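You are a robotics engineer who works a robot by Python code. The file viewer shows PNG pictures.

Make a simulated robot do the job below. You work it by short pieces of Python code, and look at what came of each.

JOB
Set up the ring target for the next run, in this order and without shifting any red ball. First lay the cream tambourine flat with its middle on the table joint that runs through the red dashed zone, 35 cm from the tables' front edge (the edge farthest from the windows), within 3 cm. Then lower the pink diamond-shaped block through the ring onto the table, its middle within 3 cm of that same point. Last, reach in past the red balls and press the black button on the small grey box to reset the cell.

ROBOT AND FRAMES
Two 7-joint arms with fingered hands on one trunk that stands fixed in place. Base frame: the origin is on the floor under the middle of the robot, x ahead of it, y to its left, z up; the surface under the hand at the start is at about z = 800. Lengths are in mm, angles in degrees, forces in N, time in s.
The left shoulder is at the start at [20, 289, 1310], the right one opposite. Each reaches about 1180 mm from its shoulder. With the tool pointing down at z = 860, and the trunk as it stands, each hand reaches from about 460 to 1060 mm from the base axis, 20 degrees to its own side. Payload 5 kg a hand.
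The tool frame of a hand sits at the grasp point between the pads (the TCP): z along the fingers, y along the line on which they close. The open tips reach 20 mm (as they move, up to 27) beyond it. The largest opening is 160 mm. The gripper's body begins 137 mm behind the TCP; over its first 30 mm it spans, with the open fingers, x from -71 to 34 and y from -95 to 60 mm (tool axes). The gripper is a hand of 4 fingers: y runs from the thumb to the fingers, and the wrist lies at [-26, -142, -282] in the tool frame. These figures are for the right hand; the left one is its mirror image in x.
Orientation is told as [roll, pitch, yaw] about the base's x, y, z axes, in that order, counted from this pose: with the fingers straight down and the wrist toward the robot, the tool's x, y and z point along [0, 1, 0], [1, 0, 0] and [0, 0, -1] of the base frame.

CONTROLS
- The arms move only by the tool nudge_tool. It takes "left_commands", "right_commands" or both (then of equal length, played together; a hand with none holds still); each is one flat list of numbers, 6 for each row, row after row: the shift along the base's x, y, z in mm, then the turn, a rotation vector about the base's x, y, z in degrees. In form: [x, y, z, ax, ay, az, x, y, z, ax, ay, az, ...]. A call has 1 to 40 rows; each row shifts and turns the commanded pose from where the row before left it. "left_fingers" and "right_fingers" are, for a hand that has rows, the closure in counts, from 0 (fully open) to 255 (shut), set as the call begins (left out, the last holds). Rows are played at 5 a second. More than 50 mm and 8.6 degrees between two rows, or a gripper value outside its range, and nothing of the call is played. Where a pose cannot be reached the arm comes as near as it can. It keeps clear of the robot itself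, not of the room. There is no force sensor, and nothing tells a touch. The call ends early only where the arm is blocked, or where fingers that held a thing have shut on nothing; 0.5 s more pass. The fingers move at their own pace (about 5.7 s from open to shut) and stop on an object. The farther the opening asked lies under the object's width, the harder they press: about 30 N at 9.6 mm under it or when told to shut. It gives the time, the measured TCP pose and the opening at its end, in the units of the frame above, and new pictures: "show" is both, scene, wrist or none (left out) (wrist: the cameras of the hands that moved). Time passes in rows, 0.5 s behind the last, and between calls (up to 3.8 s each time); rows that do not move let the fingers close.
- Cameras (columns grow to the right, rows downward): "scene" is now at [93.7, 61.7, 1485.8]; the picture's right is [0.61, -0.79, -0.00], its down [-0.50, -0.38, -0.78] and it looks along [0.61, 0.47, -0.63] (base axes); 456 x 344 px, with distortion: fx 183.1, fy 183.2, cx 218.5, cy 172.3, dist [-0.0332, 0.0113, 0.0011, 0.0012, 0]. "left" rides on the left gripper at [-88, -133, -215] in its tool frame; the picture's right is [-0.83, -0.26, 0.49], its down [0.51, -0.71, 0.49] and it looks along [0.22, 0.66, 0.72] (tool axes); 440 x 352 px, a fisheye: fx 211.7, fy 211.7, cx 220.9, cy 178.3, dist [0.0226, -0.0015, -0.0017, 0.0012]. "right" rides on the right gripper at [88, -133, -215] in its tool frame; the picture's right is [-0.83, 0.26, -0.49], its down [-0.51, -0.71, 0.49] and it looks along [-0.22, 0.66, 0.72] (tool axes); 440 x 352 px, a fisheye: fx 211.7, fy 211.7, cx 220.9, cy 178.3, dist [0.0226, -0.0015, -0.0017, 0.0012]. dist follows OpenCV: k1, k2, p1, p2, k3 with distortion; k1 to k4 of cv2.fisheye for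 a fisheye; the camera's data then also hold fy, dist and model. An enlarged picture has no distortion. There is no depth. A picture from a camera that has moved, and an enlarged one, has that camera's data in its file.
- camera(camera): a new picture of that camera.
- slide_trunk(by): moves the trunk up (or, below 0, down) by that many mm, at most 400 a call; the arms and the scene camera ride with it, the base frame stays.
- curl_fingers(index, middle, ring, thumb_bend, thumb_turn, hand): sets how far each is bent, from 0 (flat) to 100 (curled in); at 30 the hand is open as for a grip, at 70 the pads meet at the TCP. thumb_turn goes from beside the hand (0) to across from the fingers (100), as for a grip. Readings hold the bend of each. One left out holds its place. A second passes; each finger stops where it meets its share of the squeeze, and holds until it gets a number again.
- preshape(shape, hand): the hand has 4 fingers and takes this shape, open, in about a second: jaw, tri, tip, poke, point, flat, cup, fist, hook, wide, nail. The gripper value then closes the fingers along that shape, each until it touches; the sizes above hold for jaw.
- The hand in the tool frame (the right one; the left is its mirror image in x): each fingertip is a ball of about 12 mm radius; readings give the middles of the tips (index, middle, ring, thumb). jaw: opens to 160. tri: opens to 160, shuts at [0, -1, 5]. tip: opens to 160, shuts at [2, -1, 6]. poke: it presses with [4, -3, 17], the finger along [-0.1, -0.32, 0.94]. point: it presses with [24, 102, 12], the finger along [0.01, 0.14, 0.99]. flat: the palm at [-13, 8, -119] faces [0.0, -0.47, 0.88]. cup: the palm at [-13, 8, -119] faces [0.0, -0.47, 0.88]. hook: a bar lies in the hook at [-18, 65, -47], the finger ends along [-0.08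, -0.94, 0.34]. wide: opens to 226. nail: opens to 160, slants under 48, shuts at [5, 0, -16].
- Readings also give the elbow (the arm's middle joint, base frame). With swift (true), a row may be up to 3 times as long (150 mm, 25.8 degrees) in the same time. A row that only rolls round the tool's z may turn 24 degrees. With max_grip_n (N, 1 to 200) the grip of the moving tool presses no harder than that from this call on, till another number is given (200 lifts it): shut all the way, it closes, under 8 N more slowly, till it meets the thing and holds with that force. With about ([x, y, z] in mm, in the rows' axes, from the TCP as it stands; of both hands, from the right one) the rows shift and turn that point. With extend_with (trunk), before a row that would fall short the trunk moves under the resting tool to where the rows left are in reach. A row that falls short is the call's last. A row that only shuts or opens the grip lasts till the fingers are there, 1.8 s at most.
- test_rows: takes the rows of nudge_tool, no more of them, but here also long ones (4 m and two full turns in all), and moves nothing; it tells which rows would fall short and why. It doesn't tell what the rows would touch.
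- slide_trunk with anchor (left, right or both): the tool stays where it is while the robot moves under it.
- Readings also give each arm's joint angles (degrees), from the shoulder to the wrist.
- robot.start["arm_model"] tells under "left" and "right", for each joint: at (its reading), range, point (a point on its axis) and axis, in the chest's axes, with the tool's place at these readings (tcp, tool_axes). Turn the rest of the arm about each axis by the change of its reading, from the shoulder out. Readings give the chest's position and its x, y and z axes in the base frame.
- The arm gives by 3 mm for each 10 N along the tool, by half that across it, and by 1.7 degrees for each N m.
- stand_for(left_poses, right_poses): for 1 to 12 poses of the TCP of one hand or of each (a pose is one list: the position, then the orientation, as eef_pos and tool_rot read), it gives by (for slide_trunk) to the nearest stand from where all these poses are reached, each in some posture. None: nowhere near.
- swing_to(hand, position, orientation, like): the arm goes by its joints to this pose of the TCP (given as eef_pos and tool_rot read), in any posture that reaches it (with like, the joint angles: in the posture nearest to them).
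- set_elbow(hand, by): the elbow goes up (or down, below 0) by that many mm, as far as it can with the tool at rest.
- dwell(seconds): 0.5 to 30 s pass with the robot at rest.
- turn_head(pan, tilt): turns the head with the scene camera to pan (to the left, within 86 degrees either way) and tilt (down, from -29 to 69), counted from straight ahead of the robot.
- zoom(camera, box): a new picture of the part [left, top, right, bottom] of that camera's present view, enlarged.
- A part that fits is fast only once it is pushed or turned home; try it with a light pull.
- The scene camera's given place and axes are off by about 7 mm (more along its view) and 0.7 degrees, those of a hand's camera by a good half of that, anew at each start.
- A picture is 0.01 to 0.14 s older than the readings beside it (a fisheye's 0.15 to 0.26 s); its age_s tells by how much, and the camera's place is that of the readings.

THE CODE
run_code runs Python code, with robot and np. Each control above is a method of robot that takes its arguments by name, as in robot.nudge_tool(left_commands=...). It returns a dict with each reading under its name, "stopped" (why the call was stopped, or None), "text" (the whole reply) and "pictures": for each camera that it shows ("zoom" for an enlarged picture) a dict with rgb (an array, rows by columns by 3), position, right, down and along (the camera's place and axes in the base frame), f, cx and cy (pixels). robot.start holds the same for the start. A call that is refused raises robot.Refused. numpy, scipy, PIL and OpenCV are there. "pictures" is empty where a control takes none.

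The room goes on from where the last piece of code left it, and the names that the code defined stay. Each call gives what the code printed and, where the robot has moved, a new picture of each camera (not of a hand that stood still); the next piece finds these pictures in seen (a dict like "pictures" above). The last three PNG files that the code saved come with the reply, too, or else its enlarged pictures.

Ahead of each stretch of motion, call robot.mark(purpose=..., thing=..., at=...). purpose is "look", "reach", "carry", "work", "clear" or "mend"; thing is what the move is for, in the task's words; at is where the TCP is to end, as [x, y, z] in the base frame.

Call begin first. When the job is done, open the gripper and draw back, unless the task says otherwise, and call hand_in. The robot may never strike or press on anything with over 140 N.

Request:
begin()

```text
The code runs in /workdir/runs/start0.
time_s: 0.0
left_eef_pos: [451.4, 669.8, 1011.9]
left_tool_rot: [-0.1, 0.0, 0.1]
left_grip_width: 159.6
left_shape: jaw
left_bend: [30.0, 30.0, 30.0, 30.0, 97.0]
left_fingertips: [[-10.5, 91.2, 5.3], [19.4, 91.8, 5.9], [48.6, 94.0, 0.3], [0.3, -93.0, 3.3]]
left_joint angles: [143.3, 17.2, -55.7, 120.1, -84.0, 48.8, 45.2]
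left_elbow: [286.5, 447.7, 1632.9]
right_eef_pos: [714.6, 72.8, 1066.0]
right_tool_rot: [0.0, 0.0, 0.0]
right_grip_width: 159.6
right_shape: jaw
right_bend: [30.0, 30.0, 30.0, 30.0, 97.0]
right_fingertips: [[11.6, 91.1, 4.8], [-19.2, 92.1, 6.5], [-47.7, 93.7, -0.4], [-0.5, -93.7, 3.2]]
right_joint angles: [126.3, 1.7, 50.3, 94.1, 85.3, 50.4, -85.5]
right_elbow: [393.6, -274.3, 1553.5]
trunk travel left (down, up): [-311.0, 379.0]
chest position: [9.5, 5.1, 1308.2]
chest axes: [[1.0, 0.0, -0.007], [0.0, 1.0, -0.0037], [0.007, 0.0037, 1.0]]
head pan, tilt: [37.5, 38.7]
at 0 s; pictures: scene, right, left
```

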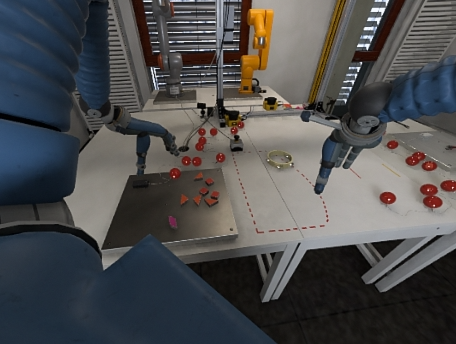

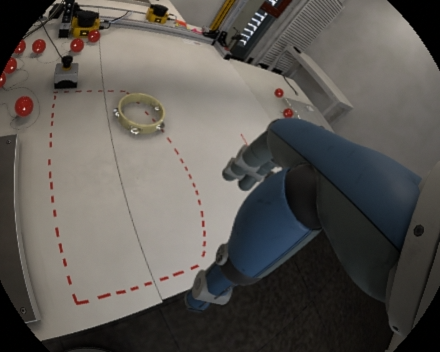

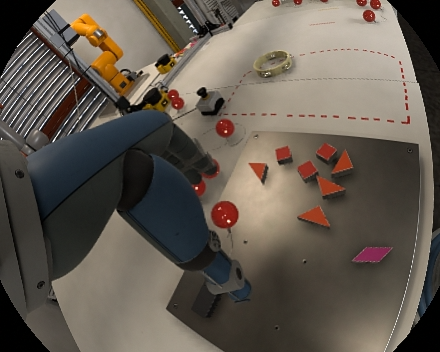

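```python
import json, cv2
from PIL import Image
print(robot.start.keys())
print(robot.start['arm_model'])
for k,p in robot.start['pictures'].items():
    print(k,{a:b for a,b in p.items() if a!='rgb'})
z1=robot.zoom(camera='scene',box=[150,100,350,260])['pictures']['zoom']
print({a:b for a,b in z1.items() if a!='rgb'}, z1['rgb'].shape)
z2=robot.zoom(camera='right',box=[0,20,200,180])['pictures']['zoom']
z3=robot.zoom(camera='left',box=[150,20,330,170])['pictures']['zoom']
```

```text
dict_keys(['stopped', 'text', 'time_s', 'left_eef_pos', 'left_tool_rot', 'left_grip_width', 'left_shape', 'left_bend', 'left_fingertips', 'left_joint angles', 'left_elbow', 'right_eef_pos', 'right_tool_rot', 'right_grip_width', 'right_shape', 'right_bend', 'right_fingertips', 'right_joint angles', 'right_elbow', 'trunk travel left (down, up)', 'chest position', 'chest axes', 'head pan, tilt', 'pictures', 'arm_model'])
{'left': {'at': [143.32, 17.16, -55.71, 120.08, -83.99, 48.77, 45.18], 'range': [[-66.0, 170.0], [-23.0, 147.0], [-147.0, 147.0], [2.0, 144.0], [-164.0, 164.0], [-115.0, 115.0], [-172.0, 172.0]], 'point': [[10.9, 203.4, 1.8], [10.9, 284.2, 2.1], [86.7, 323.4, 105.5], [274.5, 442.3, 328.7], [294.8, 535.9, 231.4], [290.5, 687.0, -5.1], [324.2, 687.3, -48.6]], 'axis': [[0.0, -1.0, -0.0037], [-0.8061, -0.0022, 0.5918], [-0.5655, -0.2922, -0.7713], [-0.7644, 0.5369, 0.357], [0.0154, -0.5383, 0.8426], [-0.5611, -0.7021, -0.4384], [-0.6123, -0.0043, 0.7906]], 'slides': [False, False, False, False, False, False, False], 'tcp': [436.6, 662.2, -285.3], 'tool_axes': [[0.0004, 1.0, 0.0058], [0.9999, -0.0005, 0.0132], [0.0132, 0.0058, -0.9999]]}, 'right': {'at': [126.31, 1.73, 50.32, 94.08, 85.29, 50.38, -85.49], 'range': [[-66.0, 170.0], [-23.0, 147.0], [-147.0, 147.0], [2.0, 144.0], [-164.0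, 164.0], [-115.0, 115.0], [-172.0, 172.0]], 'point': [[10.9, -213.1, 0.2], [10.9, -293.9, -0.1], [118.4, -298.3, 80.1], [383.1, -281.7, 249.9], [457.0, -179.0, 198.5], [553.1, 37.6, 47.9], [586.7, 37.9, 4.4]], 'axis': [[0.0, -1.0, -0.0037], [0.5977, 0.003, -0.8017], [0.8014, -0.0324, 0.5973], [-0.4446, 0.6359, 0.6309], [0.3422, 0.7715, -0.5364], [-0.7885, -0.0746, -0.6105], [0.6119, 0.0052, -0.7909]], 'slides': [False, False, False, False, False, False, False], 'tcp': [699.1, 65.8, -232.1], 'tool_axes': [[-0.0001, 1.0, 0.0065], [0.9999, 0.0, 0.0126], [0.0126, 0.0065, -0.9999]]}}
scene {'position': array([  93.7,   61.7, 1485.8]), 'right': array([ 0.609 , -0.7931, -0.0013]), 'down': array([-0.5017, -0.384 , -0.7751]), 'along': array([ 0.6143,  0.4727, -0.6318]), 'f': 183.1, 'cx': 218.5, 'cy': 172.3, 'fy': 183.2, 'dist': array([-0.0332,  0.0113,  0.0011,  0.0012,  0.    ]), 'model': 'radial', 'age_s': 0.043}
right {'position': array([ 581.2,  161.2, 1281.6]), 'right': array([ 0.2604, -0.8329,  0.4881]), 'down': array([-0.7098, -0.5079, -0.4881]), 'along': array([ 0.6545, -0.2194, -0.7236]), 'f': 211.7, 'cx': 220.9, 'cy': 178.3, 'fy': 211.7, 'dist': array([ 0.0226, -0.0015, -0.0017,  0.0012]), 'model': 'fisheye', 'age_s': 0.175}
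left {'position': array([ 318.3,  581.8, 1227. ]), 'right': array([-0.2612, -0.8347, -0.4847]), 'down': array([-0.7093,  0.5067, -0.4901]), 'along': array([ 0.6548,  0.2157, -0.7244]), 'f': 211.7, 'cx': 220.9, 'cy': 178.3, 'fy': 211.7, 'dist': array([ 0.0226, -0.0015, -0.0017,  0.0012]), 'model': 'fisheye', 'age_s': 0.23}
{'position': array([  93.7,   61.7, 1485.8]), 'right': array([ 0.609 , -0.7931, -0.0013]), 'down': array([-0.5017, -0.384 , -0.7751]), 'along': array([ 0.6143,  0.4727, -0.6318]), 'f': 390.8, 'cx': 159.3, 'cy': 157.0, 'age_s': 0.043} (347, 456, 3)
at 0 s; pictures: 002_zoom.png, 003_zoom.png, 004_zoom.png
```

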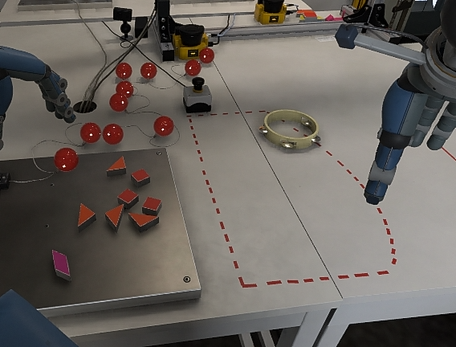

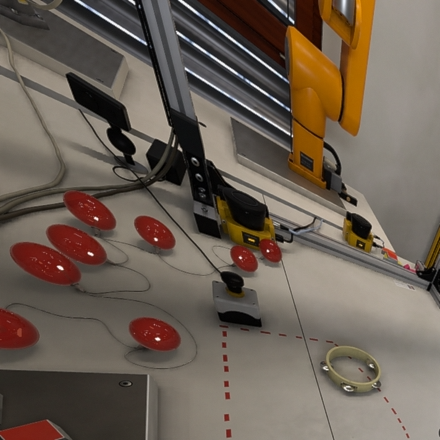

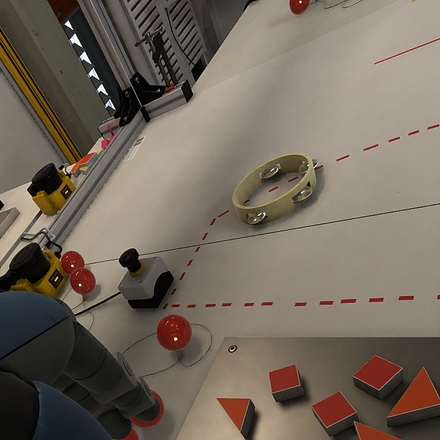

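```python
def Rcam(p):
    R=np.stack([p['right'],p['down'],p['along']],1).astype(float)
    u,s,vt=np.linalg.svd(R); return u@vt
def Kof(p): return np.array([[p['f'],0,p['cx']],[0,p.get('fy',p['f']),p['cy']],[0,0,1.]])
def ray(p,uv):
    uv=np.array(uv,float).reshape(-1,1,2); m=p.get('model')
    if m=='fisheye': n=cv2.fisheye.undistortPoints(uv,Kof(p),np.array(p['dist'],float))
    elif m=='radial': n=cv2.undistortPoints(uv,Kof(p),np.array(p['dist'],float))
    else: n=cv2.undistortPoints(uv,Kof(p),None)
    n=n.reshape(-1,2); d=np.c_[n,np.ones(len(n))]@Rcam(p).T
    return np.squeeze(d/np.linalg.norm(d,axis=1,keepdims=True))
def proj(p,P):
    P=np.array(P,float).reshape(-1,3); c=(P-p['position'])@Rcam(p); m=p.get('model')
    if m=='fisheye':
        r=np.hypot(c[:,0],c[:,1]); th=np.arctan2(r,c[:,2]); k=p['dist']
        td=th*(1+k[0]*th**2+k[1]*th**4+k[2]*th**6+k[3]*th**8); x=c[:,0]/r*td; y=c[:,1]/r*td
    else:
        x=c[:,0]/c[:,2]; y=c[:,1]/c[:,2]
        if m=='radial':
            k1,k2,p1,p2,k3=p['dist']; r2=x*x+y*y; a=1+k1*r2+k2*r2*r2+k3*r2**3
            x,y=x*a+2*p1*x*y+p2*(r2+2*x*x), y*a+p1*(r2+2*y*y)+2*p2*x*y
        x=np.where(c[:,2]>0,x,1e4)
    return np.squeeze(np.c_[x*p['f']+p['cx'],y*p.get('fy',p['f'])+p['cy']])
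def onz(p,uv,z):
    d=np.atleast_2d(ray(p,uv)); o=np.array(p['position'],float)
    return np.squeeze(o+d*((z-o[2])/d[:,2])[:,None])
def tri(*obs):
    A=np.zeros((3,3));b=np.zeros(3)
    for p,uv in obs:
        d=ray(p,uv);M=np.eye(3)-np.outer(d,d);A+=M;b+=M@p['position']
    X=np.linalg.solve(A,b)
    return X.round(1),[round(float(np.linalg.norm(np.cross(X-p['position'],ray(p,uv)))),1) for p,uv in obs]
def ortho(p,x0,x1,y0,y1,z,s=1.0,grid=100):
    # up = +x, left=+y
    xs=np.arange(x1,x0,-1/s); ys=np.arange(y1,y0,-1/s)
    X,Y=np.meshgrid(xs,ys,indexing='ij')
    uv=proj(p,np.c_[X.ravel(),Y.ravel(),np.full(X.size,z)]).reshape(*X.shape,2).astype(np.float32)
    im=cv2.remap(np.ascontiguousarray(p['rgb']),uv[...,0],uv[...,1],cv2.INTER_CUBIC)
    if grid:
        ov=im.copy()
        for x in np.arange(np.ceil(x0/grid)*grid,x1,grid):
            r=int(round((x1-x)*s)); cv2.line(ov,(0,r),(im.shape[1],r),(0,255,255),1); cv2.putText(im,str(int(x)),(2,r-2),0,0.4,(0,255,0),1);cv2.putText(ov,str(int(x)),(2,r-2),0,0.4,(0,255,0),1)
        for y in np.arange(np.ceil(y0/grid)*grid,y1,grid):
            c=int(round((y1-y)*s)); cv2.line(ov,(c,0),(c,im.shape[0]),(0,255,255),1); cv2.putText(im,str(int(y)),(c+2,12),0,0.4,(0,255,0),1);cv2.putText(ov,str(int(y)),(c+2,12),0,0.4,(0,255,0),1)
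        im=cv2.addWeighted(im,0.7,ov,0.3,0)
    return im
def save(n,im,k=1):
    im=np.ascontiguousarray(im)
    if k!=1: im=cv2.resize(im,None,fx=k,fy=k,interpolation=cv2.INTER_CUBIC)
    Image.fromarray(im).save(n)
def Z(c,b): return robot.zoom(camera=c,box=[int(x) for x in b])['pictures']['zoom']
P0=robot.start['pictures']
for k in P0: save(f'o_{k}.png',ortho(P0[k],200,1400,-100,1100,800,0.75))
```

```text
at 0 s; pictures: o_scene.png, o_right.png, o_left.png
```

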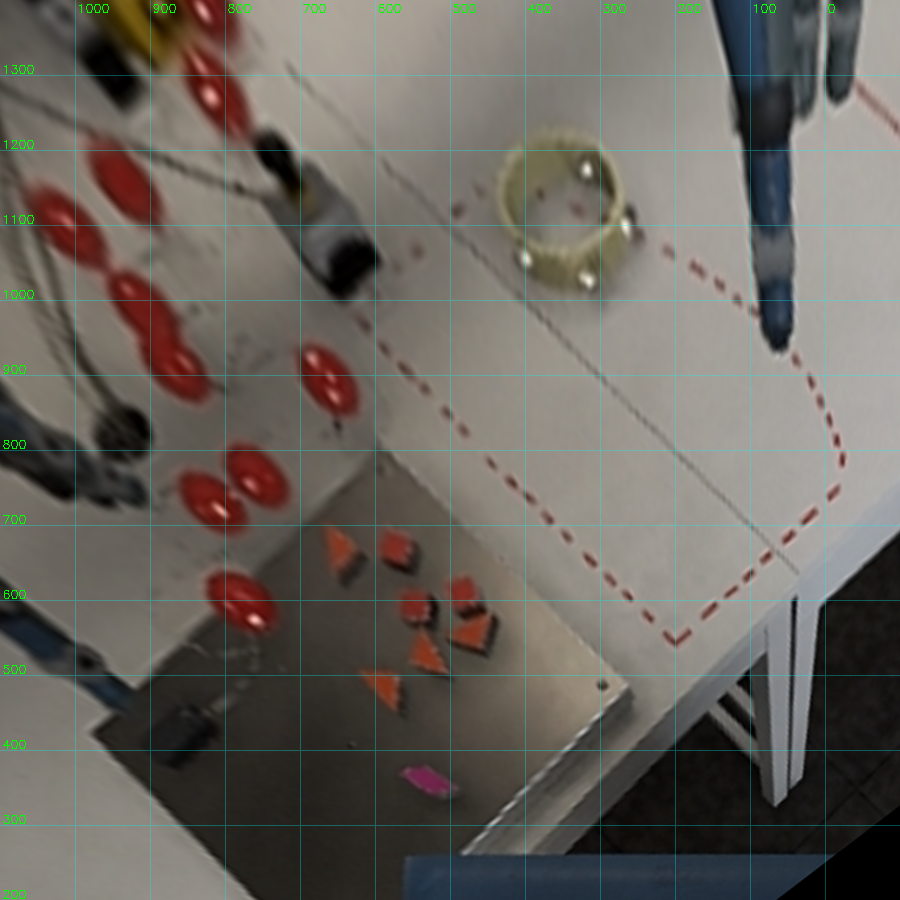

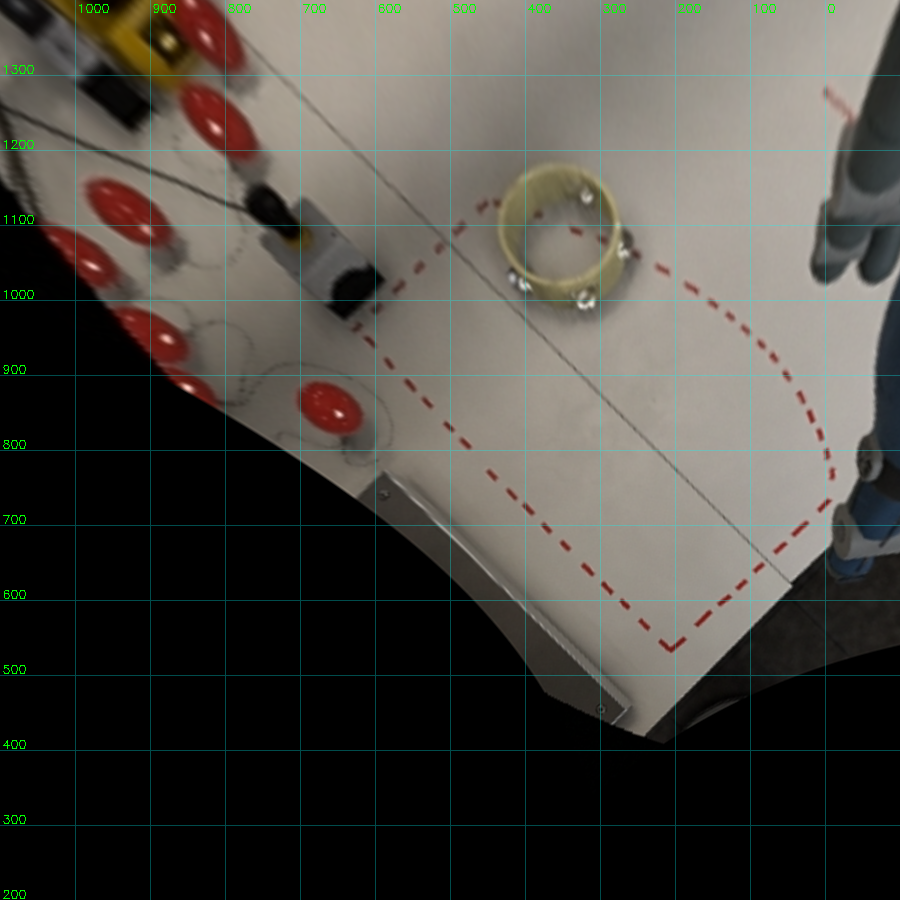

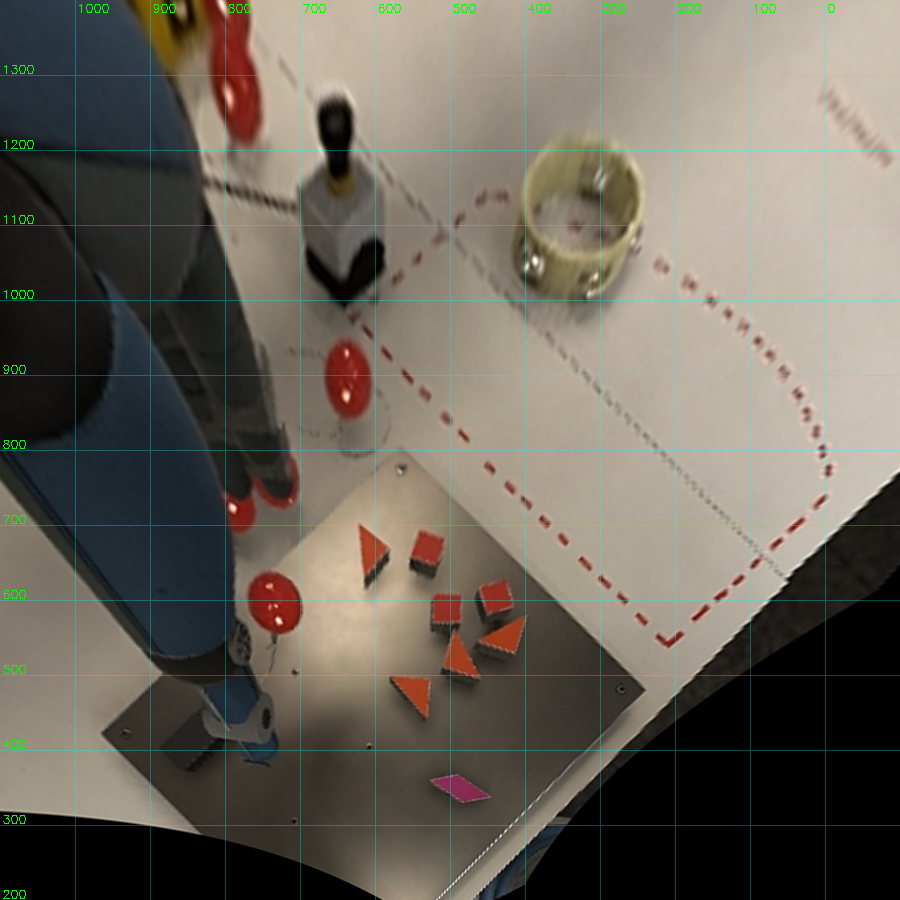

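```python
def zat(c,P,half,pics=None):
    p=(pics or P0)[c]; u,v=proj(p,P); H,W=p['rgb'].shape[:2]
    return Z(c,[max(0,u-half),max(0,v-half),min(W,u+half),min(H,v+half)])
T={}
for c,h in (('scene',24),('right',38),('left',32)):
    T[c]=zat(c,[1070,340,820],h); save(f't_{c}.png',T[c]['rgb'],2); print(T[c]['rgb'].shape)
```

```text
(347, 456, 3)
(440, 440, 3)
(440, 440, 3)
at 0 s; pictures: t_scene.png, t_right.png, t_left.png
```

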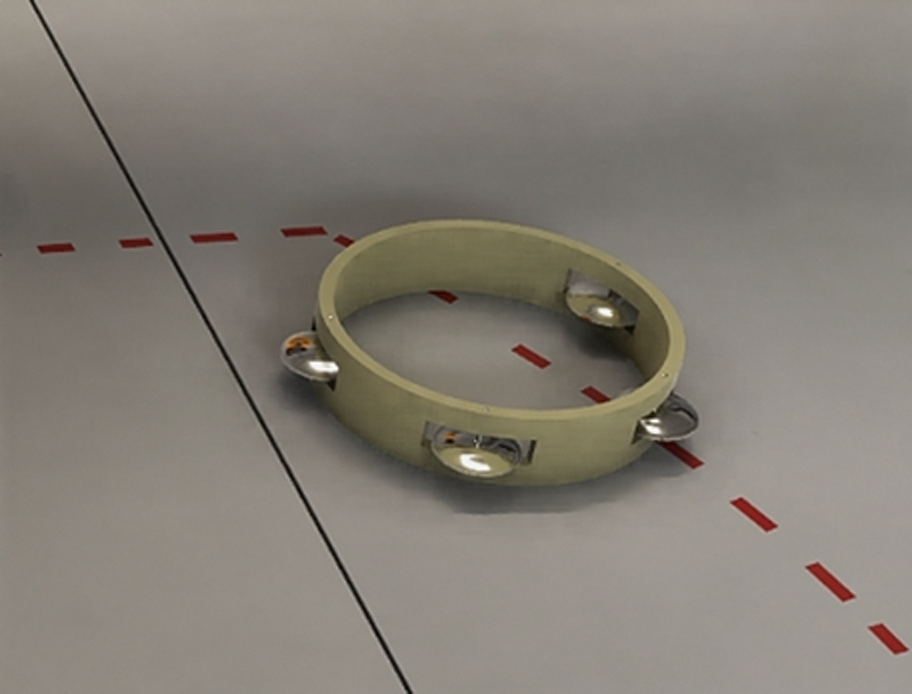

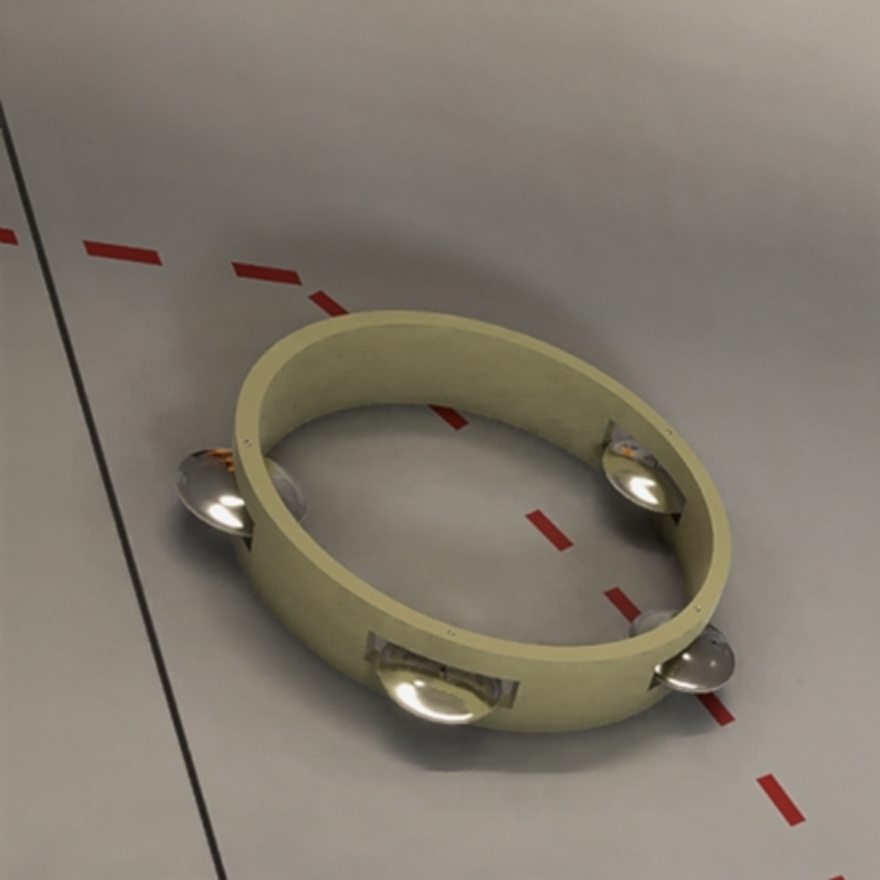

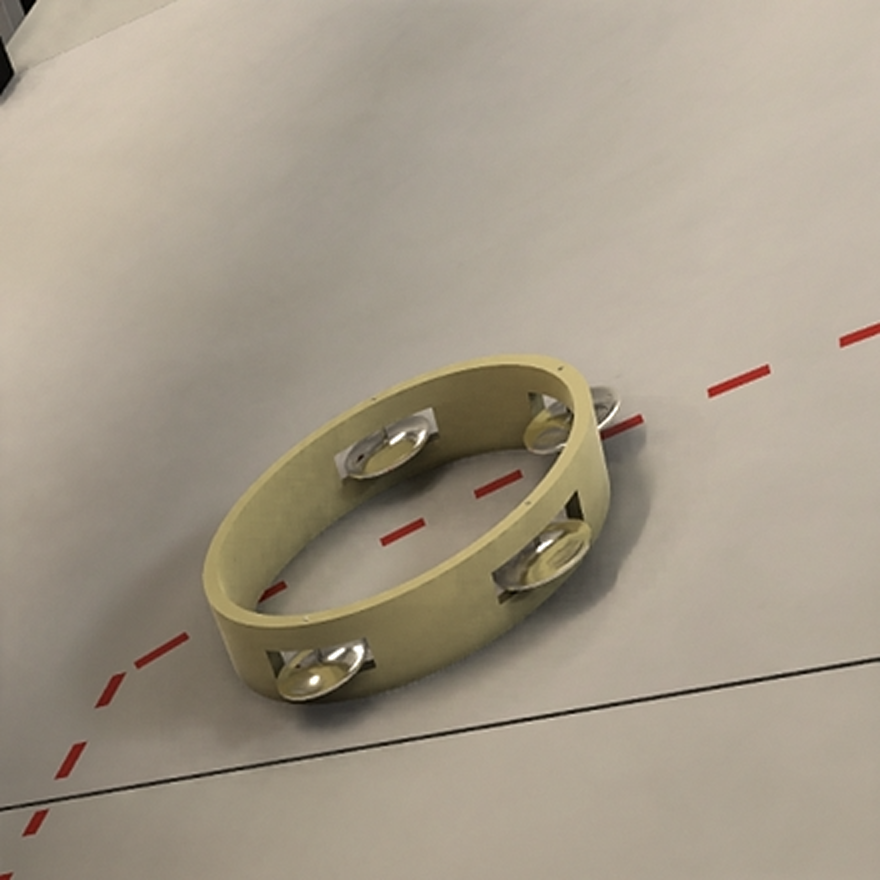

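```python
B={}
for c,h in (('scene',24),('right',32),('left',30)):
    B[c]=zat(c,[1040,650,850],h); save(f'b_{c}.png',B[c]['rgb'],2); print(B[c]['rgb'].shape)
```

```text
(347, 456, 3)
(440, 440, 3)
(440, 440, 3)
at 0 s; pictures: b_scene.png, b_right.png, b_left.png
```

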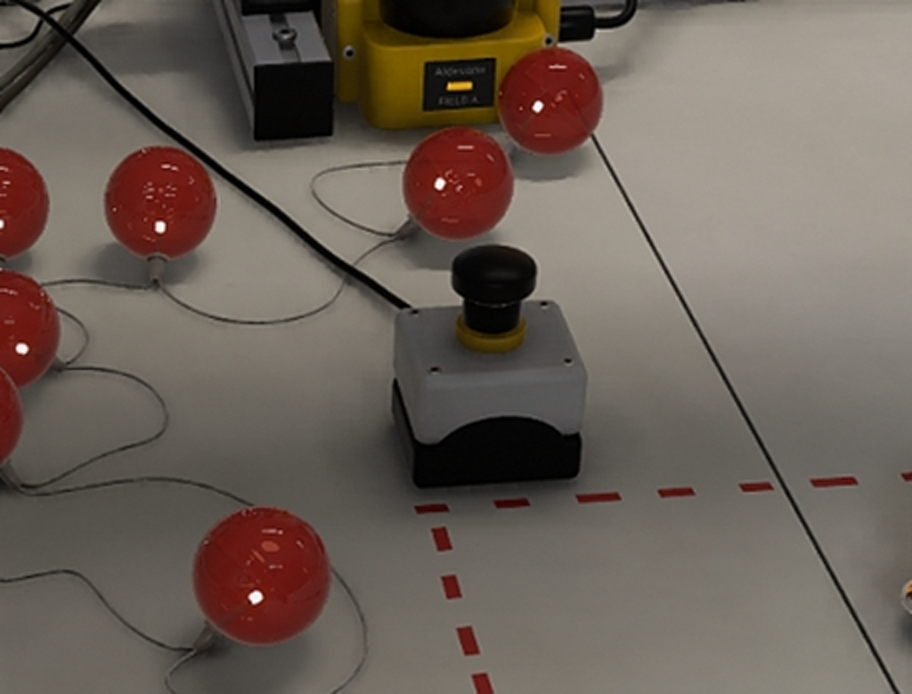

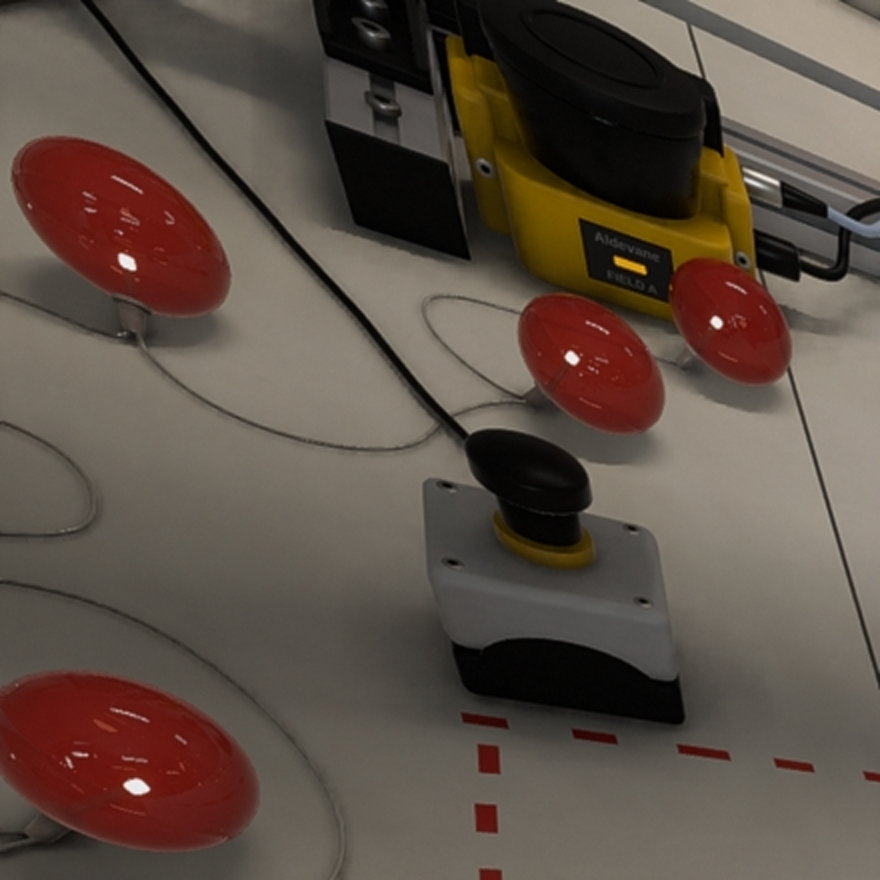

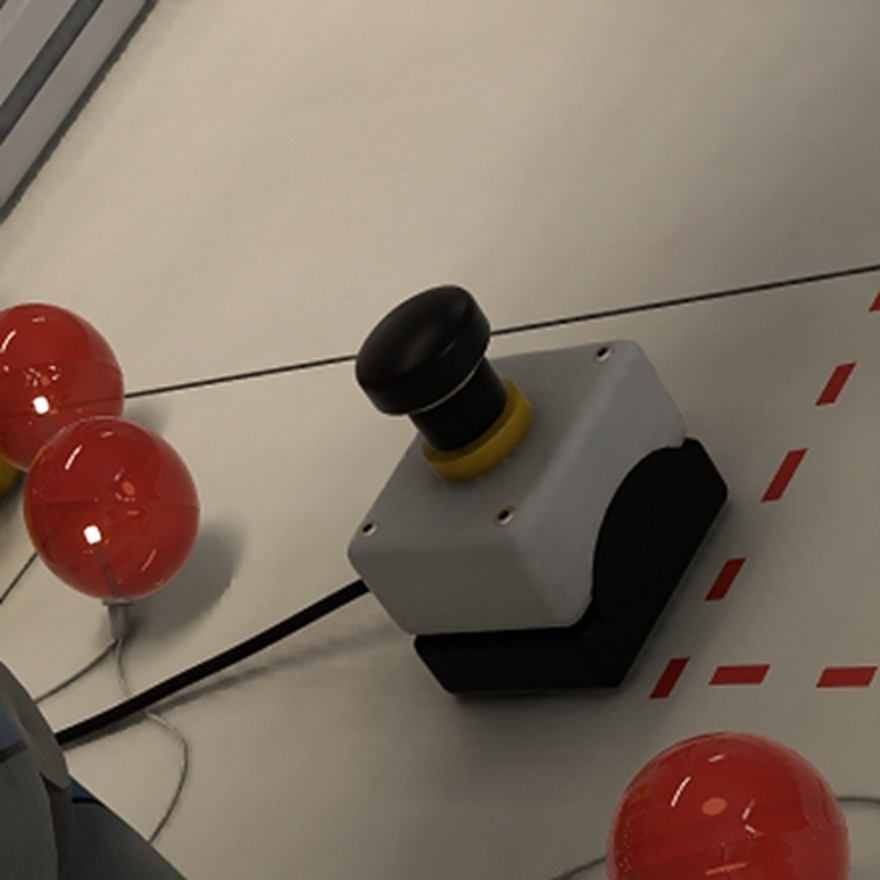

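```python
D={}
for c,h,P in (('scene',20,[340,500,845]),('left',32,[345,495,845])):
    D[c]=zat(c,P,h); save(f'd_{c}.png',D[c]['rgb'],2); print(D[c]['rgb'].shape)
```

```text
(347, 456, 3)
(440, 440, 3)
at 0 s; pictures: d_scene.png, d_left.png
```

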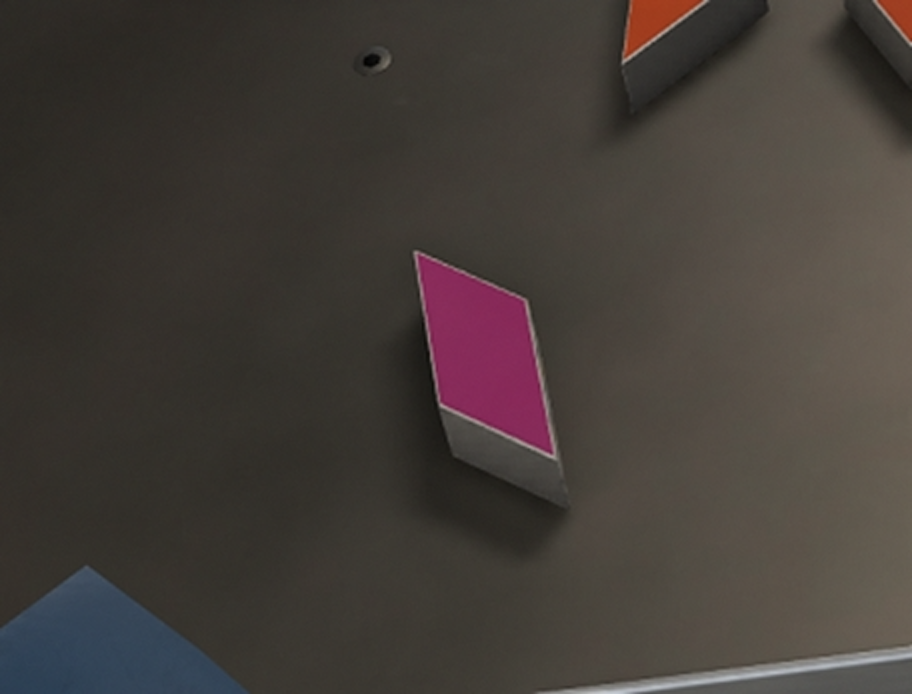

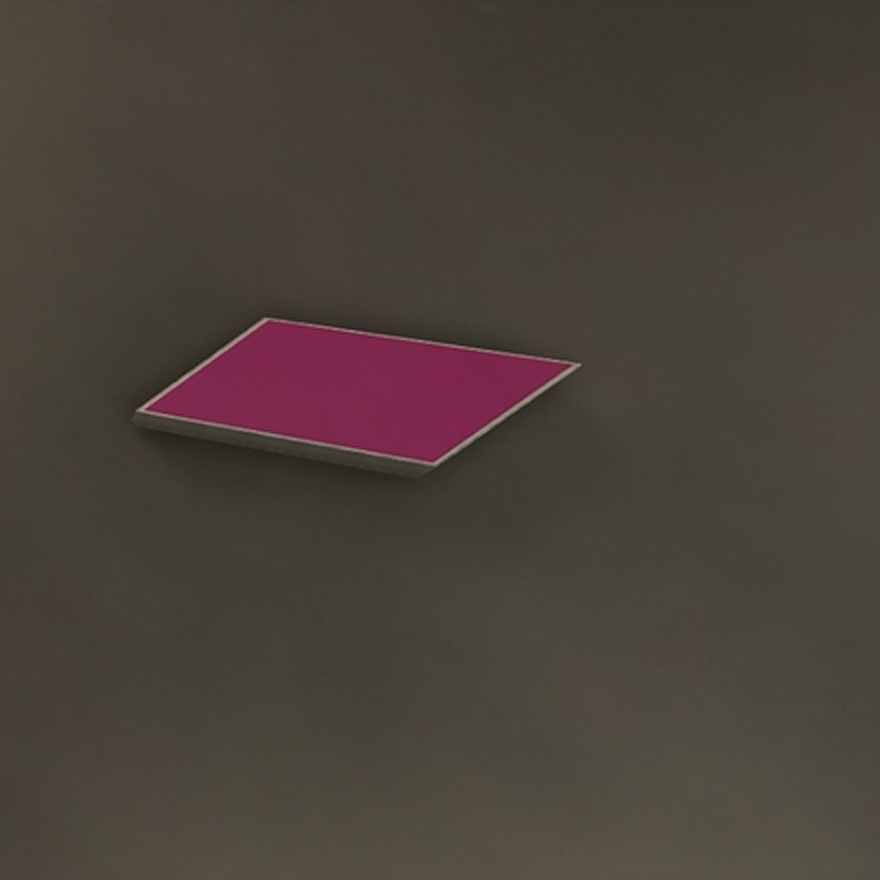

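```python
E={}
for c,h in (('scene',32),('right',60),('left',35)):
    E[c]=zat(c,[575,130,800],h); save(f'e_{c}.png',E[c]['rgb'],2)
def h2(u,v): return ((u+.5)/2-.5,(v+.5)/2-.5)
OBS={
 'pinA':[(T['scene'],h2(330,317)),(T['right'],h2(247,442)),(T['left'],h2(306,619))],
 'pinB':[(T['scene'],h2(486,409)),(T['right'],h2(452,632)),(T['left'],h2(528,503))],
 'pinC':[(T['scene'],h2(666,375)),(T['right'],h2(699,608)),(T['left'],h2(561,368))],
 'pinD':[(T['scene'],h2(618,264)),(T['right'],h2(669,431)),(T['left'],h2(374,399))],
 'dashin':[(T['scene'],h2(531,356)),(T['right'],h2(549,530)),(T['left'],h2(403,532))],
 'dashout':[(T['scene'],h2(754,514)),(T['right'],h2(781,800)),(T['left'],h2(739,381))],
 'dashtop':[(T['scene'],h2(304,232)),(T['right'],h2(267,273)),(T['left'],h2(110,691))],
 'dashtop2':[(T['scene'],h2(214,238)),(T['right'],h2(122,253)),(T['left'],h2(71,760))],
 'scr1':[(B['scene'],h2(435,370)),(B['right'],h2(452,563)),(B['left'],h2(505,515))],
 'scr2':[(B['scene'],h2(568,361)),(B['right'],h2(644,601)),(B['left'],h2(603,353))],
 'scr3':[(B['scene'],h2(414,311)),(B['right'],h2(446,485)),(B['left'],h2(369,528))],
 'dashc':[(B['scene'],h2(432,509)),(B['right'],h2(485,720)),(B['left'],h2(670,678))],
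 'dashc2':[(B['scene'],h2(598,497)),(B['right'],h2(704,752)),(B['left'],h2(784,475))],
 'btn':[(B['scene'],h2(495,262)),(B['right'],h2(529,460)),(B['left'],h2(414,333))],
 'd1':[(D['scene'],h2(414,250)),(D['left'],h2(136,411))],
 'd2':[(D['scene'],h2(528,299)),(D['left'],h2(266,318))],
 'd3':[(D['scene'],h2(556,459)),(D['left'],h2(582,364))],
 'd4':[(D['scene'],h2(440,406)),(D['left'],h2(434,466))],
}
for k,o in OBS.items(): print(k,tri(*o), tri(*o[-2:]))
```

```text
pinA (array([1026.8,  396.1,  833.7]), [9.6, 6.9, 3.3]) (array([1021.5,  398.7,  832.3]), [1.8, 1.8])
pinB (array([1005.5,  315.8,  832.3]), [9.9, 7.1, 3.3]) (array([999.9, 318.8, 831.1]), [1.8, 1.8])
pinC (array([1076.2,  265.8,  830.4]), [10.4, 7.4, 3.3]) (array([1068.8,  269.1,  829.9]), [1.2, 1.2])
pinD (array([1144.5,  312.7,  831.5]), [10.5, 7.3, 3.4]) (array([1136.7,  315.5,  830.7]), [1.0, 1.0])
dashin (array([1104. ,  329.2,  797.6]), [10.3, 7.4, 3.3]) (array([1097.1,  332.1,  796.9]), [1.5, 1.5])
dashout (array([1054. ,  211.7,  795.4]), [10.8, 7.8, 3.3]) (array([1046.8,  215.5,  795. ]), [1.7, 1.7])
dashtop (array([1135.7,  455.3,  799. ]), [9.6, 6.9, 3.1]) (array([1129.5,  457.5,  798. ]), [1.7, 1.7])
dashtop2 (array([1103.3,  486.2,  800.4]), [9.3, 6.8, 3.1]) (array([1097.9,  488.3,  799.2]), [2.1, 2.1])
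scr1 (array([985.7, 637.2, 863.1]), [7.6, 6.0, 2.9]) (array([982.5, 638.8, 860.9]), [2.6, 2.6])
scr2 (array([1030.5,  593.4,  862. ]), [8.1, 5.9, 2.9]) (array([1026.8,  594.9,  859.9]), [2.0, 2.0])
scr3 (array([1023.8,  674.4,  863.7]), [7.7, 5.9, 2.7]) (array([1020.8,  675.7,  861.3]), [2.3, 2.3])
dashc (array([968.4, 623.7, 802.3]), [7.1, 5.6, 3.1]) (array([965.6, 625.5, 800.4]), [2.7, 2.7])
dashc2 (array([1023.7,  567.4,  801.6]), [8.1, 6.1, 3.1]) (array([1020.2,  569.3,  799.7]), [2.4, 2.4])
btn (array([1027. ,  633.4,  900.4]), [8.4, 6.3, 2.7]) (array([1023.4,  634.5,  897.8]), [2.2, 2.2])
d1 (array([353.8, 533.8, 844.1]), [1.5, 1.5]) (array([353.8, 533.8, 844.1]), [1.5, 1.5])
d2 (array([360.9, 500.2, 843.7]), [1.1, 1.1]) (array([360.9, 500.2, 843.7]), [1.1, 1.1])
d3 (array([333.9, 460.2, 843.9]), [1.3, 1.3]) (array([333.9, 460.2, 843.9]), [1.3, 1.3])
d4 (array([327.3, 493.8, 843.1]), [1.4, 1.4]) (array([327.3, 493.8, 843.1]), [1.4, 1.4])
at 0 s; pictures: e_scene.png, e_right.png, e_left.png
```

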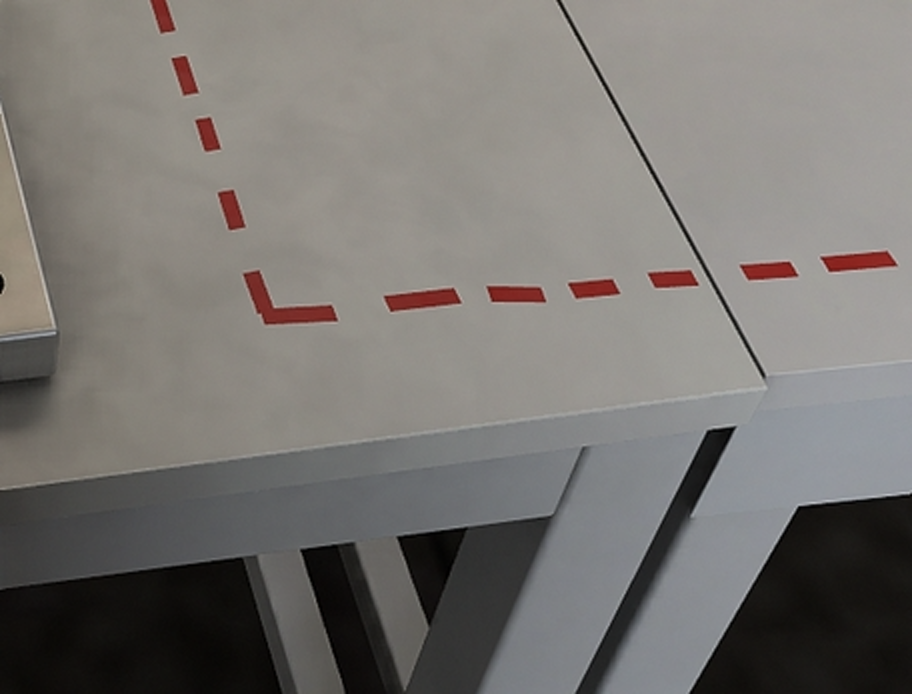

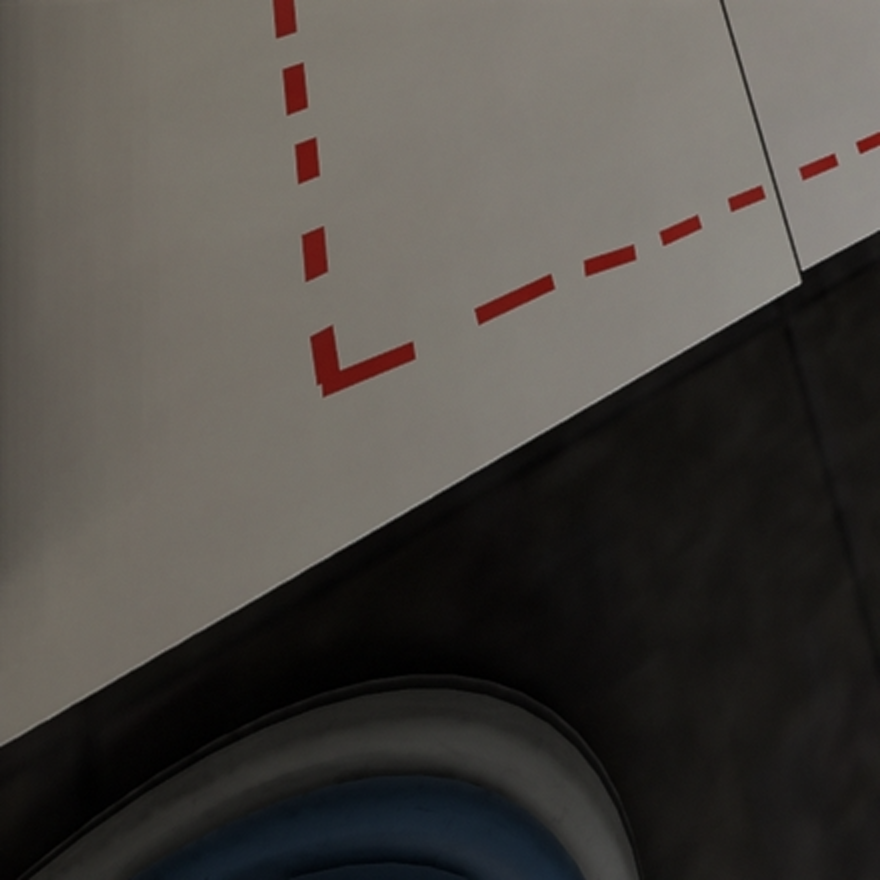

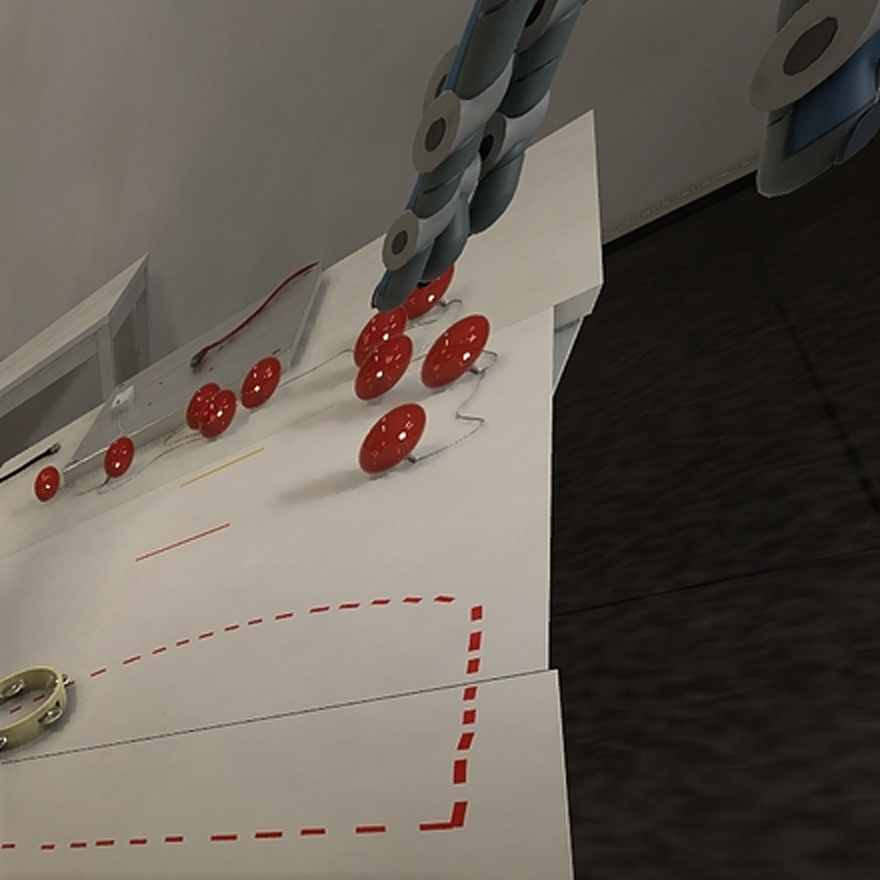

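```python
from scipy.optimize import least_squares
from scipy.spatial.transform import Rotation as Rot, Slerp
for G in (T,B,D,E,P0):
    for c in G: G[c]['cam']=c
def Z(c,b):
    p=robot.zoom(camera=c,box=[int(x) for x in b])['pictures']['zoom']; p['cam']=c; return p
OBS.update({
 'dashE1':[(E['scene'],h2(423,299)),(E['right'],h2(515,299)),(E['left'],h2(461,771))],
 'dashE2':[(E['scene'],h2(673,279)),(E['right'],h2(747,198)),(E['left'],h2(471,692))],
 'dashE3':[(E['scene'],h2(232,210)),(E['right'],h2(315,254)),(E['left'],h2(371,829))],
 'dashE4':[(E['scene'],h2(185,76)),(E['right'],h2(295,89)),(E['left'],h2(272,834))],
 'dashJL':[(E['scene'],h2(766,387)),(E['right'],h2(801,283)),(E['left'],h2(557,670))],
 'dashJR':[(E['scene'],h2(766,376)),(E['right'],h2(802,271)),(E['left'],h2(549,669))],
})
CORR={c:np.zeros(6) for c in ('scene','right','left')}
def fix(p,corr=None):
    c=(corr or CORR)[p['cam']]; R=Rcam(p); q=dict(p)
    q['position']=np.array(p['position'])+R@c[3:]
    R2=R@Rot.from_rotvec(np.radians(c[:3])).as_matrix()
    q['right'],q['down'],q['along']=R2.T
    return q
def BA(verbose=True):
    global CORR,ZT,PT
    names=list(OBS); X0=np.array([tri(*OBS[n])[0] for n in names])
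    pre=[[(p['cam'],Rcam(p),np.array(p['position']),Rcam(p).T@ray(p,uv)) for p,uv in OBS[n]] for n in names]
    cams=['scene','right','left']
    def res(x):
        r=[]; C={c:x[6*i:6*i+6] for i,c in enumerate(cams)}; zt=x[18]; X=x[19:].reshape(-1,3)
        dR={c:Rot.from_rotvec(np.radians(C[c][:3])).as_matrix() for c in cams}
        for n,Xi,o in zip(names,X,pre):
            for c,R,pos,d in o:
                v=Xi-(pos+R@C[c][3:]); v/=np.linalg.norm(v)
                r+=list(np.cross(v,R@dR[c]@d)/0.0008)
            if n.startswith('dash'): r.append((Xi[2]-zt)/0.3)
        r+=list(C['scene']/[.45,.45,.45,4,4,6])+list(C['right']/[.27,.27,.27,2.5,2.5,3.5])+list(C['left']/[.27,.27,.27,2.5,2.5,3.5]); r.append((zt-800)/5)
        return np.array(r)
    s=least_squares(res,np.r_[np.zeros(18),800,X0.ravel()])
    CORR={c:s.x[6*i:6*i+6] for i,c in enumerate(cams)}; ZT=s.x[18]; PT=dict(zip(names,s.x[19:].reshape(-1,3)))
    sd=np.sqrt(np.diag(np.linalg.inv(s.jac.T@s.jac)))
    print('cost',s.cost,'ZT',ZT,sd[18]); print({c:v.round(2) for c,v in CORR.items()})
    if verbose:
        for i,n in enumerate(names): print(n,PT[n].round(1),sd[19+3*i:22+3*i].round(1))
BA()
```

```text
cost 16.633327783181354 ZT 802.497408645213 3.086173433464834
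{'scene': array([ 0.07, -0.21,  0.32, -0.92,  4.06, 16.2 ]), 'right': array([ 0.15, -0.08,  0.2 ,  3.39, -1.27,  1.15]), 'left': array([ 0.23,  0.27, -0.27, -0.59,  2.44, -3.9 ])}
pinA [1022.2  395.9  836.5] [4.8 2.6 3.1]
pinB [999.5 316.  836.2] [4.6 2.5 3.1]
pinC [1067.1  266.6  836. ] [5.2 2.6 3.2]
pinD [1135.2  312.9  836.7] [5.7 2.8 3.2]
dashin [1096.3  329.4  802.5] [5.4 2.7 3.1]
dashout [1043.8  213.4  802.5] [5.  2.7 3.1]
dashtop [1130.   454.6  802.5] [5.6 2.9 3.1]
dashtop2 [1099.7  485.8  802.5] [5.4 2.9 3.1]
scr1 [986.1 637.7 862.5] [4.7 3.1 2.9]
scr2 [1029.9  593.4  862.1] [4.9 3.  2.9]
scr3 [1024.5  675.   862.9] [5.  3.3 3. ]
dashc [968.2 623.9 802.5] [4.6 3.1 3.1]
dashc2 [1022.4  567.2  802.5] [4.9 3.  3.1]
btn [1027.2  633.6  899.7] [4.9 3.2 2.8]
d1 [351.5 531.8 850. ] [2.2 2.1 3.3]
d2 [358.1 498.7 850. ] [2.2 2.  3.2]
d3 [331.5 459.2 851. ] [2.2 2.  3.1]
d4 [325.1 492.3 849.9] [2.2 2.  3.2]
dashE1 [579.1 160.9 802.5] [2.6 2.2 3.1]
dashE2 [646.9  86.8 802.6] [2.8 2.5 3.1]
dashE3 [571.3 239.8 802.5] [2.5 2.  3.1]
dashE4 [619.4 288.8 802.7] [2.7 2.  3.1]
dashJL [622.   43.2 802.4] [2.8 2.6 3.1]
dashJR [626.7  44.9 802.4] [2.8 2.6 3.1]
at 0 s; pictures: none, as the robot has not moved
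```

```python
J=np.array([onz(fix(p),h2(*uv),ZT) for p,uv in [(E['right'],(722,0)),(E['right'],(801,272)),(T['right'],(222,878)),(T['right'],(0,110)),(B['right'],(791,372)),(E['scene'],(560,0)),(T['scene'],(410,692)),(T['scene'],(33,0)),(T['left'],(0,809)),(T['left'],(878,660))]])
c=J.mean(0); u=np.linalg.svd(J-c)[2][0]; u*=np.sign(u[0]); print(u,np.degrees(np.arctan2(u[1],u[0])),np.cross(J-c,u)[:,2].round(1))
F=(PT['dashJL']+PT['dashJR'])/2; F=c+u*((F-c)@u); TARGET=F+350*u; UJ=u; print('front',F,'target',TARGET)
def circ(P):
    P=np.array(P)[:,:2]; s=np.linalg.lstsq(np.c_[2*P,np.ones(len(P))],(P**2).sum(1),rcond=None)[0]; r=np.sqrt(s[2]+s[0]**2+s[1]**2); return s[:2],r,(np.linalg.norm(P-s[:2],axis=1)-r).round(1)
pins=np.array([PT['pin'+k] for k in 'ABCD']); RC,rr,e=circ(pins); print(RC,rr,e,np.degrees(np.arctan2(*(pins[:,:2]-RC).T[::-1])))
print('outer',circ([onz(fix(T['right']),h2(*q),836.3) for q in [(234,420),(400,310),(732,555),(570,662),(300,553),(600,371)]]))
print('inner',circ([onz(fix(T['right']),h2(*q),836.3) for q in [(259,425),(400,323),(714,550),(570,646),(320,546),(600,386)]]))
# block height
for k,uv in (('d3',(568,507)),('d4',(453,456))):
    for h in (15,18,20,22,25): print(k,h,proj(fix(D['scene']),PT[k]-[0,0,h])*2+.5,uv)
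dd=np.array([PT[k] for k in ('d1','d2','d3','d4')]); print(dd.mean(0))
for i in range(4):
    v=dd[(i+1)%4]-dd[i]; print(np.linalg.norm(v),np.degrees(np.arctan2(v[1],v[0])))
z1['cam']='scene'
BALL0=[(124,71),(148,70),(124,89),(119,102),(193,67),(206,55),(163,126),(91,132),(113,133),(66,160)]
for q in BALL0: print(q,onz(fix(z1),q,ZT+32+(27 if q==(66,160) else 0)).round())
save('s0.png',P0['scene']['rgb'],2)
a=Z('scene',[290,70,420,210]); save('a.png',a['rgb'],2)
b=Z('scene',[70,80,200,190]); save('b.png',b['rgb'],2)
```

```text
[0.70686151 0.70735196 0.        ] 45.01987013212807 [ 0.2  0.2 -0.3 -0.1  0.5  0.7 -0.1  0.  -0.2 -1. ]
front [624.54957958  43.85089073 802.49740865] target [871.95110969 291.42407769 802.49740865]
[1067.89981153  339.39358599] 72.50991999840339 [ 0.2 -0.3  0.3 -0.2] [ 128.96135747 -161.1363658   -90.59547672  -21.45342951]
outer (array([1067.32446689,  339.1216922 ]), np.float64(75.83404116820074), array([-0.2, -0. ,  0.1, -0.3,  0.3, -0. ]))
inner (array([1067.46025084,  339.06338926]), np.float64(69.29522951678769), array([-0.2,  0.6,  0.4, -0.1,  0. , -0.7]))
d3 15 [566.28370828 496.46758429] (568, 507)
d3 18 [568.22219881 503.89901982] (568, 507)
d3 20 [569.50895581 508.83195677] (568, 507)
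d3 22 [570.79128362 513.74791393] (568, 507)
d3 25 [572.7065205 521.0902038] (568, 507)
d4 15 [450.87006329 443.94606408] (453, 456)
d4 18 [453.06978506 451.38588255] (453, 456)
d4 20 [454.53005204 456.32474411] (453, 456)
d4 22 [455.98537711 461.24689132] (453, 456)
d4 25 [458.15915337 468.59895786] (453, 456)
[341.53847525 495.49057792 850.24878881]
33.798105276026675 -78.71380588222846
47.61761088384756 -123.99088959820898
33.70554364932006 100.9083681223035
47.52751899338394 56.29283102991962
(124, 71) [1030.  945.  834.]
(148, 70) [1087.  881.  834.]
(124, 89) [933. 859. 834.]
(119, 102) [862. 817. 834.]
(193, 67) [1202.  766.  834.]
(206, 55) [1315.  782.  834.]
(163, 126) [839. 627. 834.]
(91, 132) [694. 772. 834.]
(113, 133) [727. 719. 834.]
(66, 160) [547. 706. 861.]
at 0 s; pictures: s0.png, a.png, b.png
```

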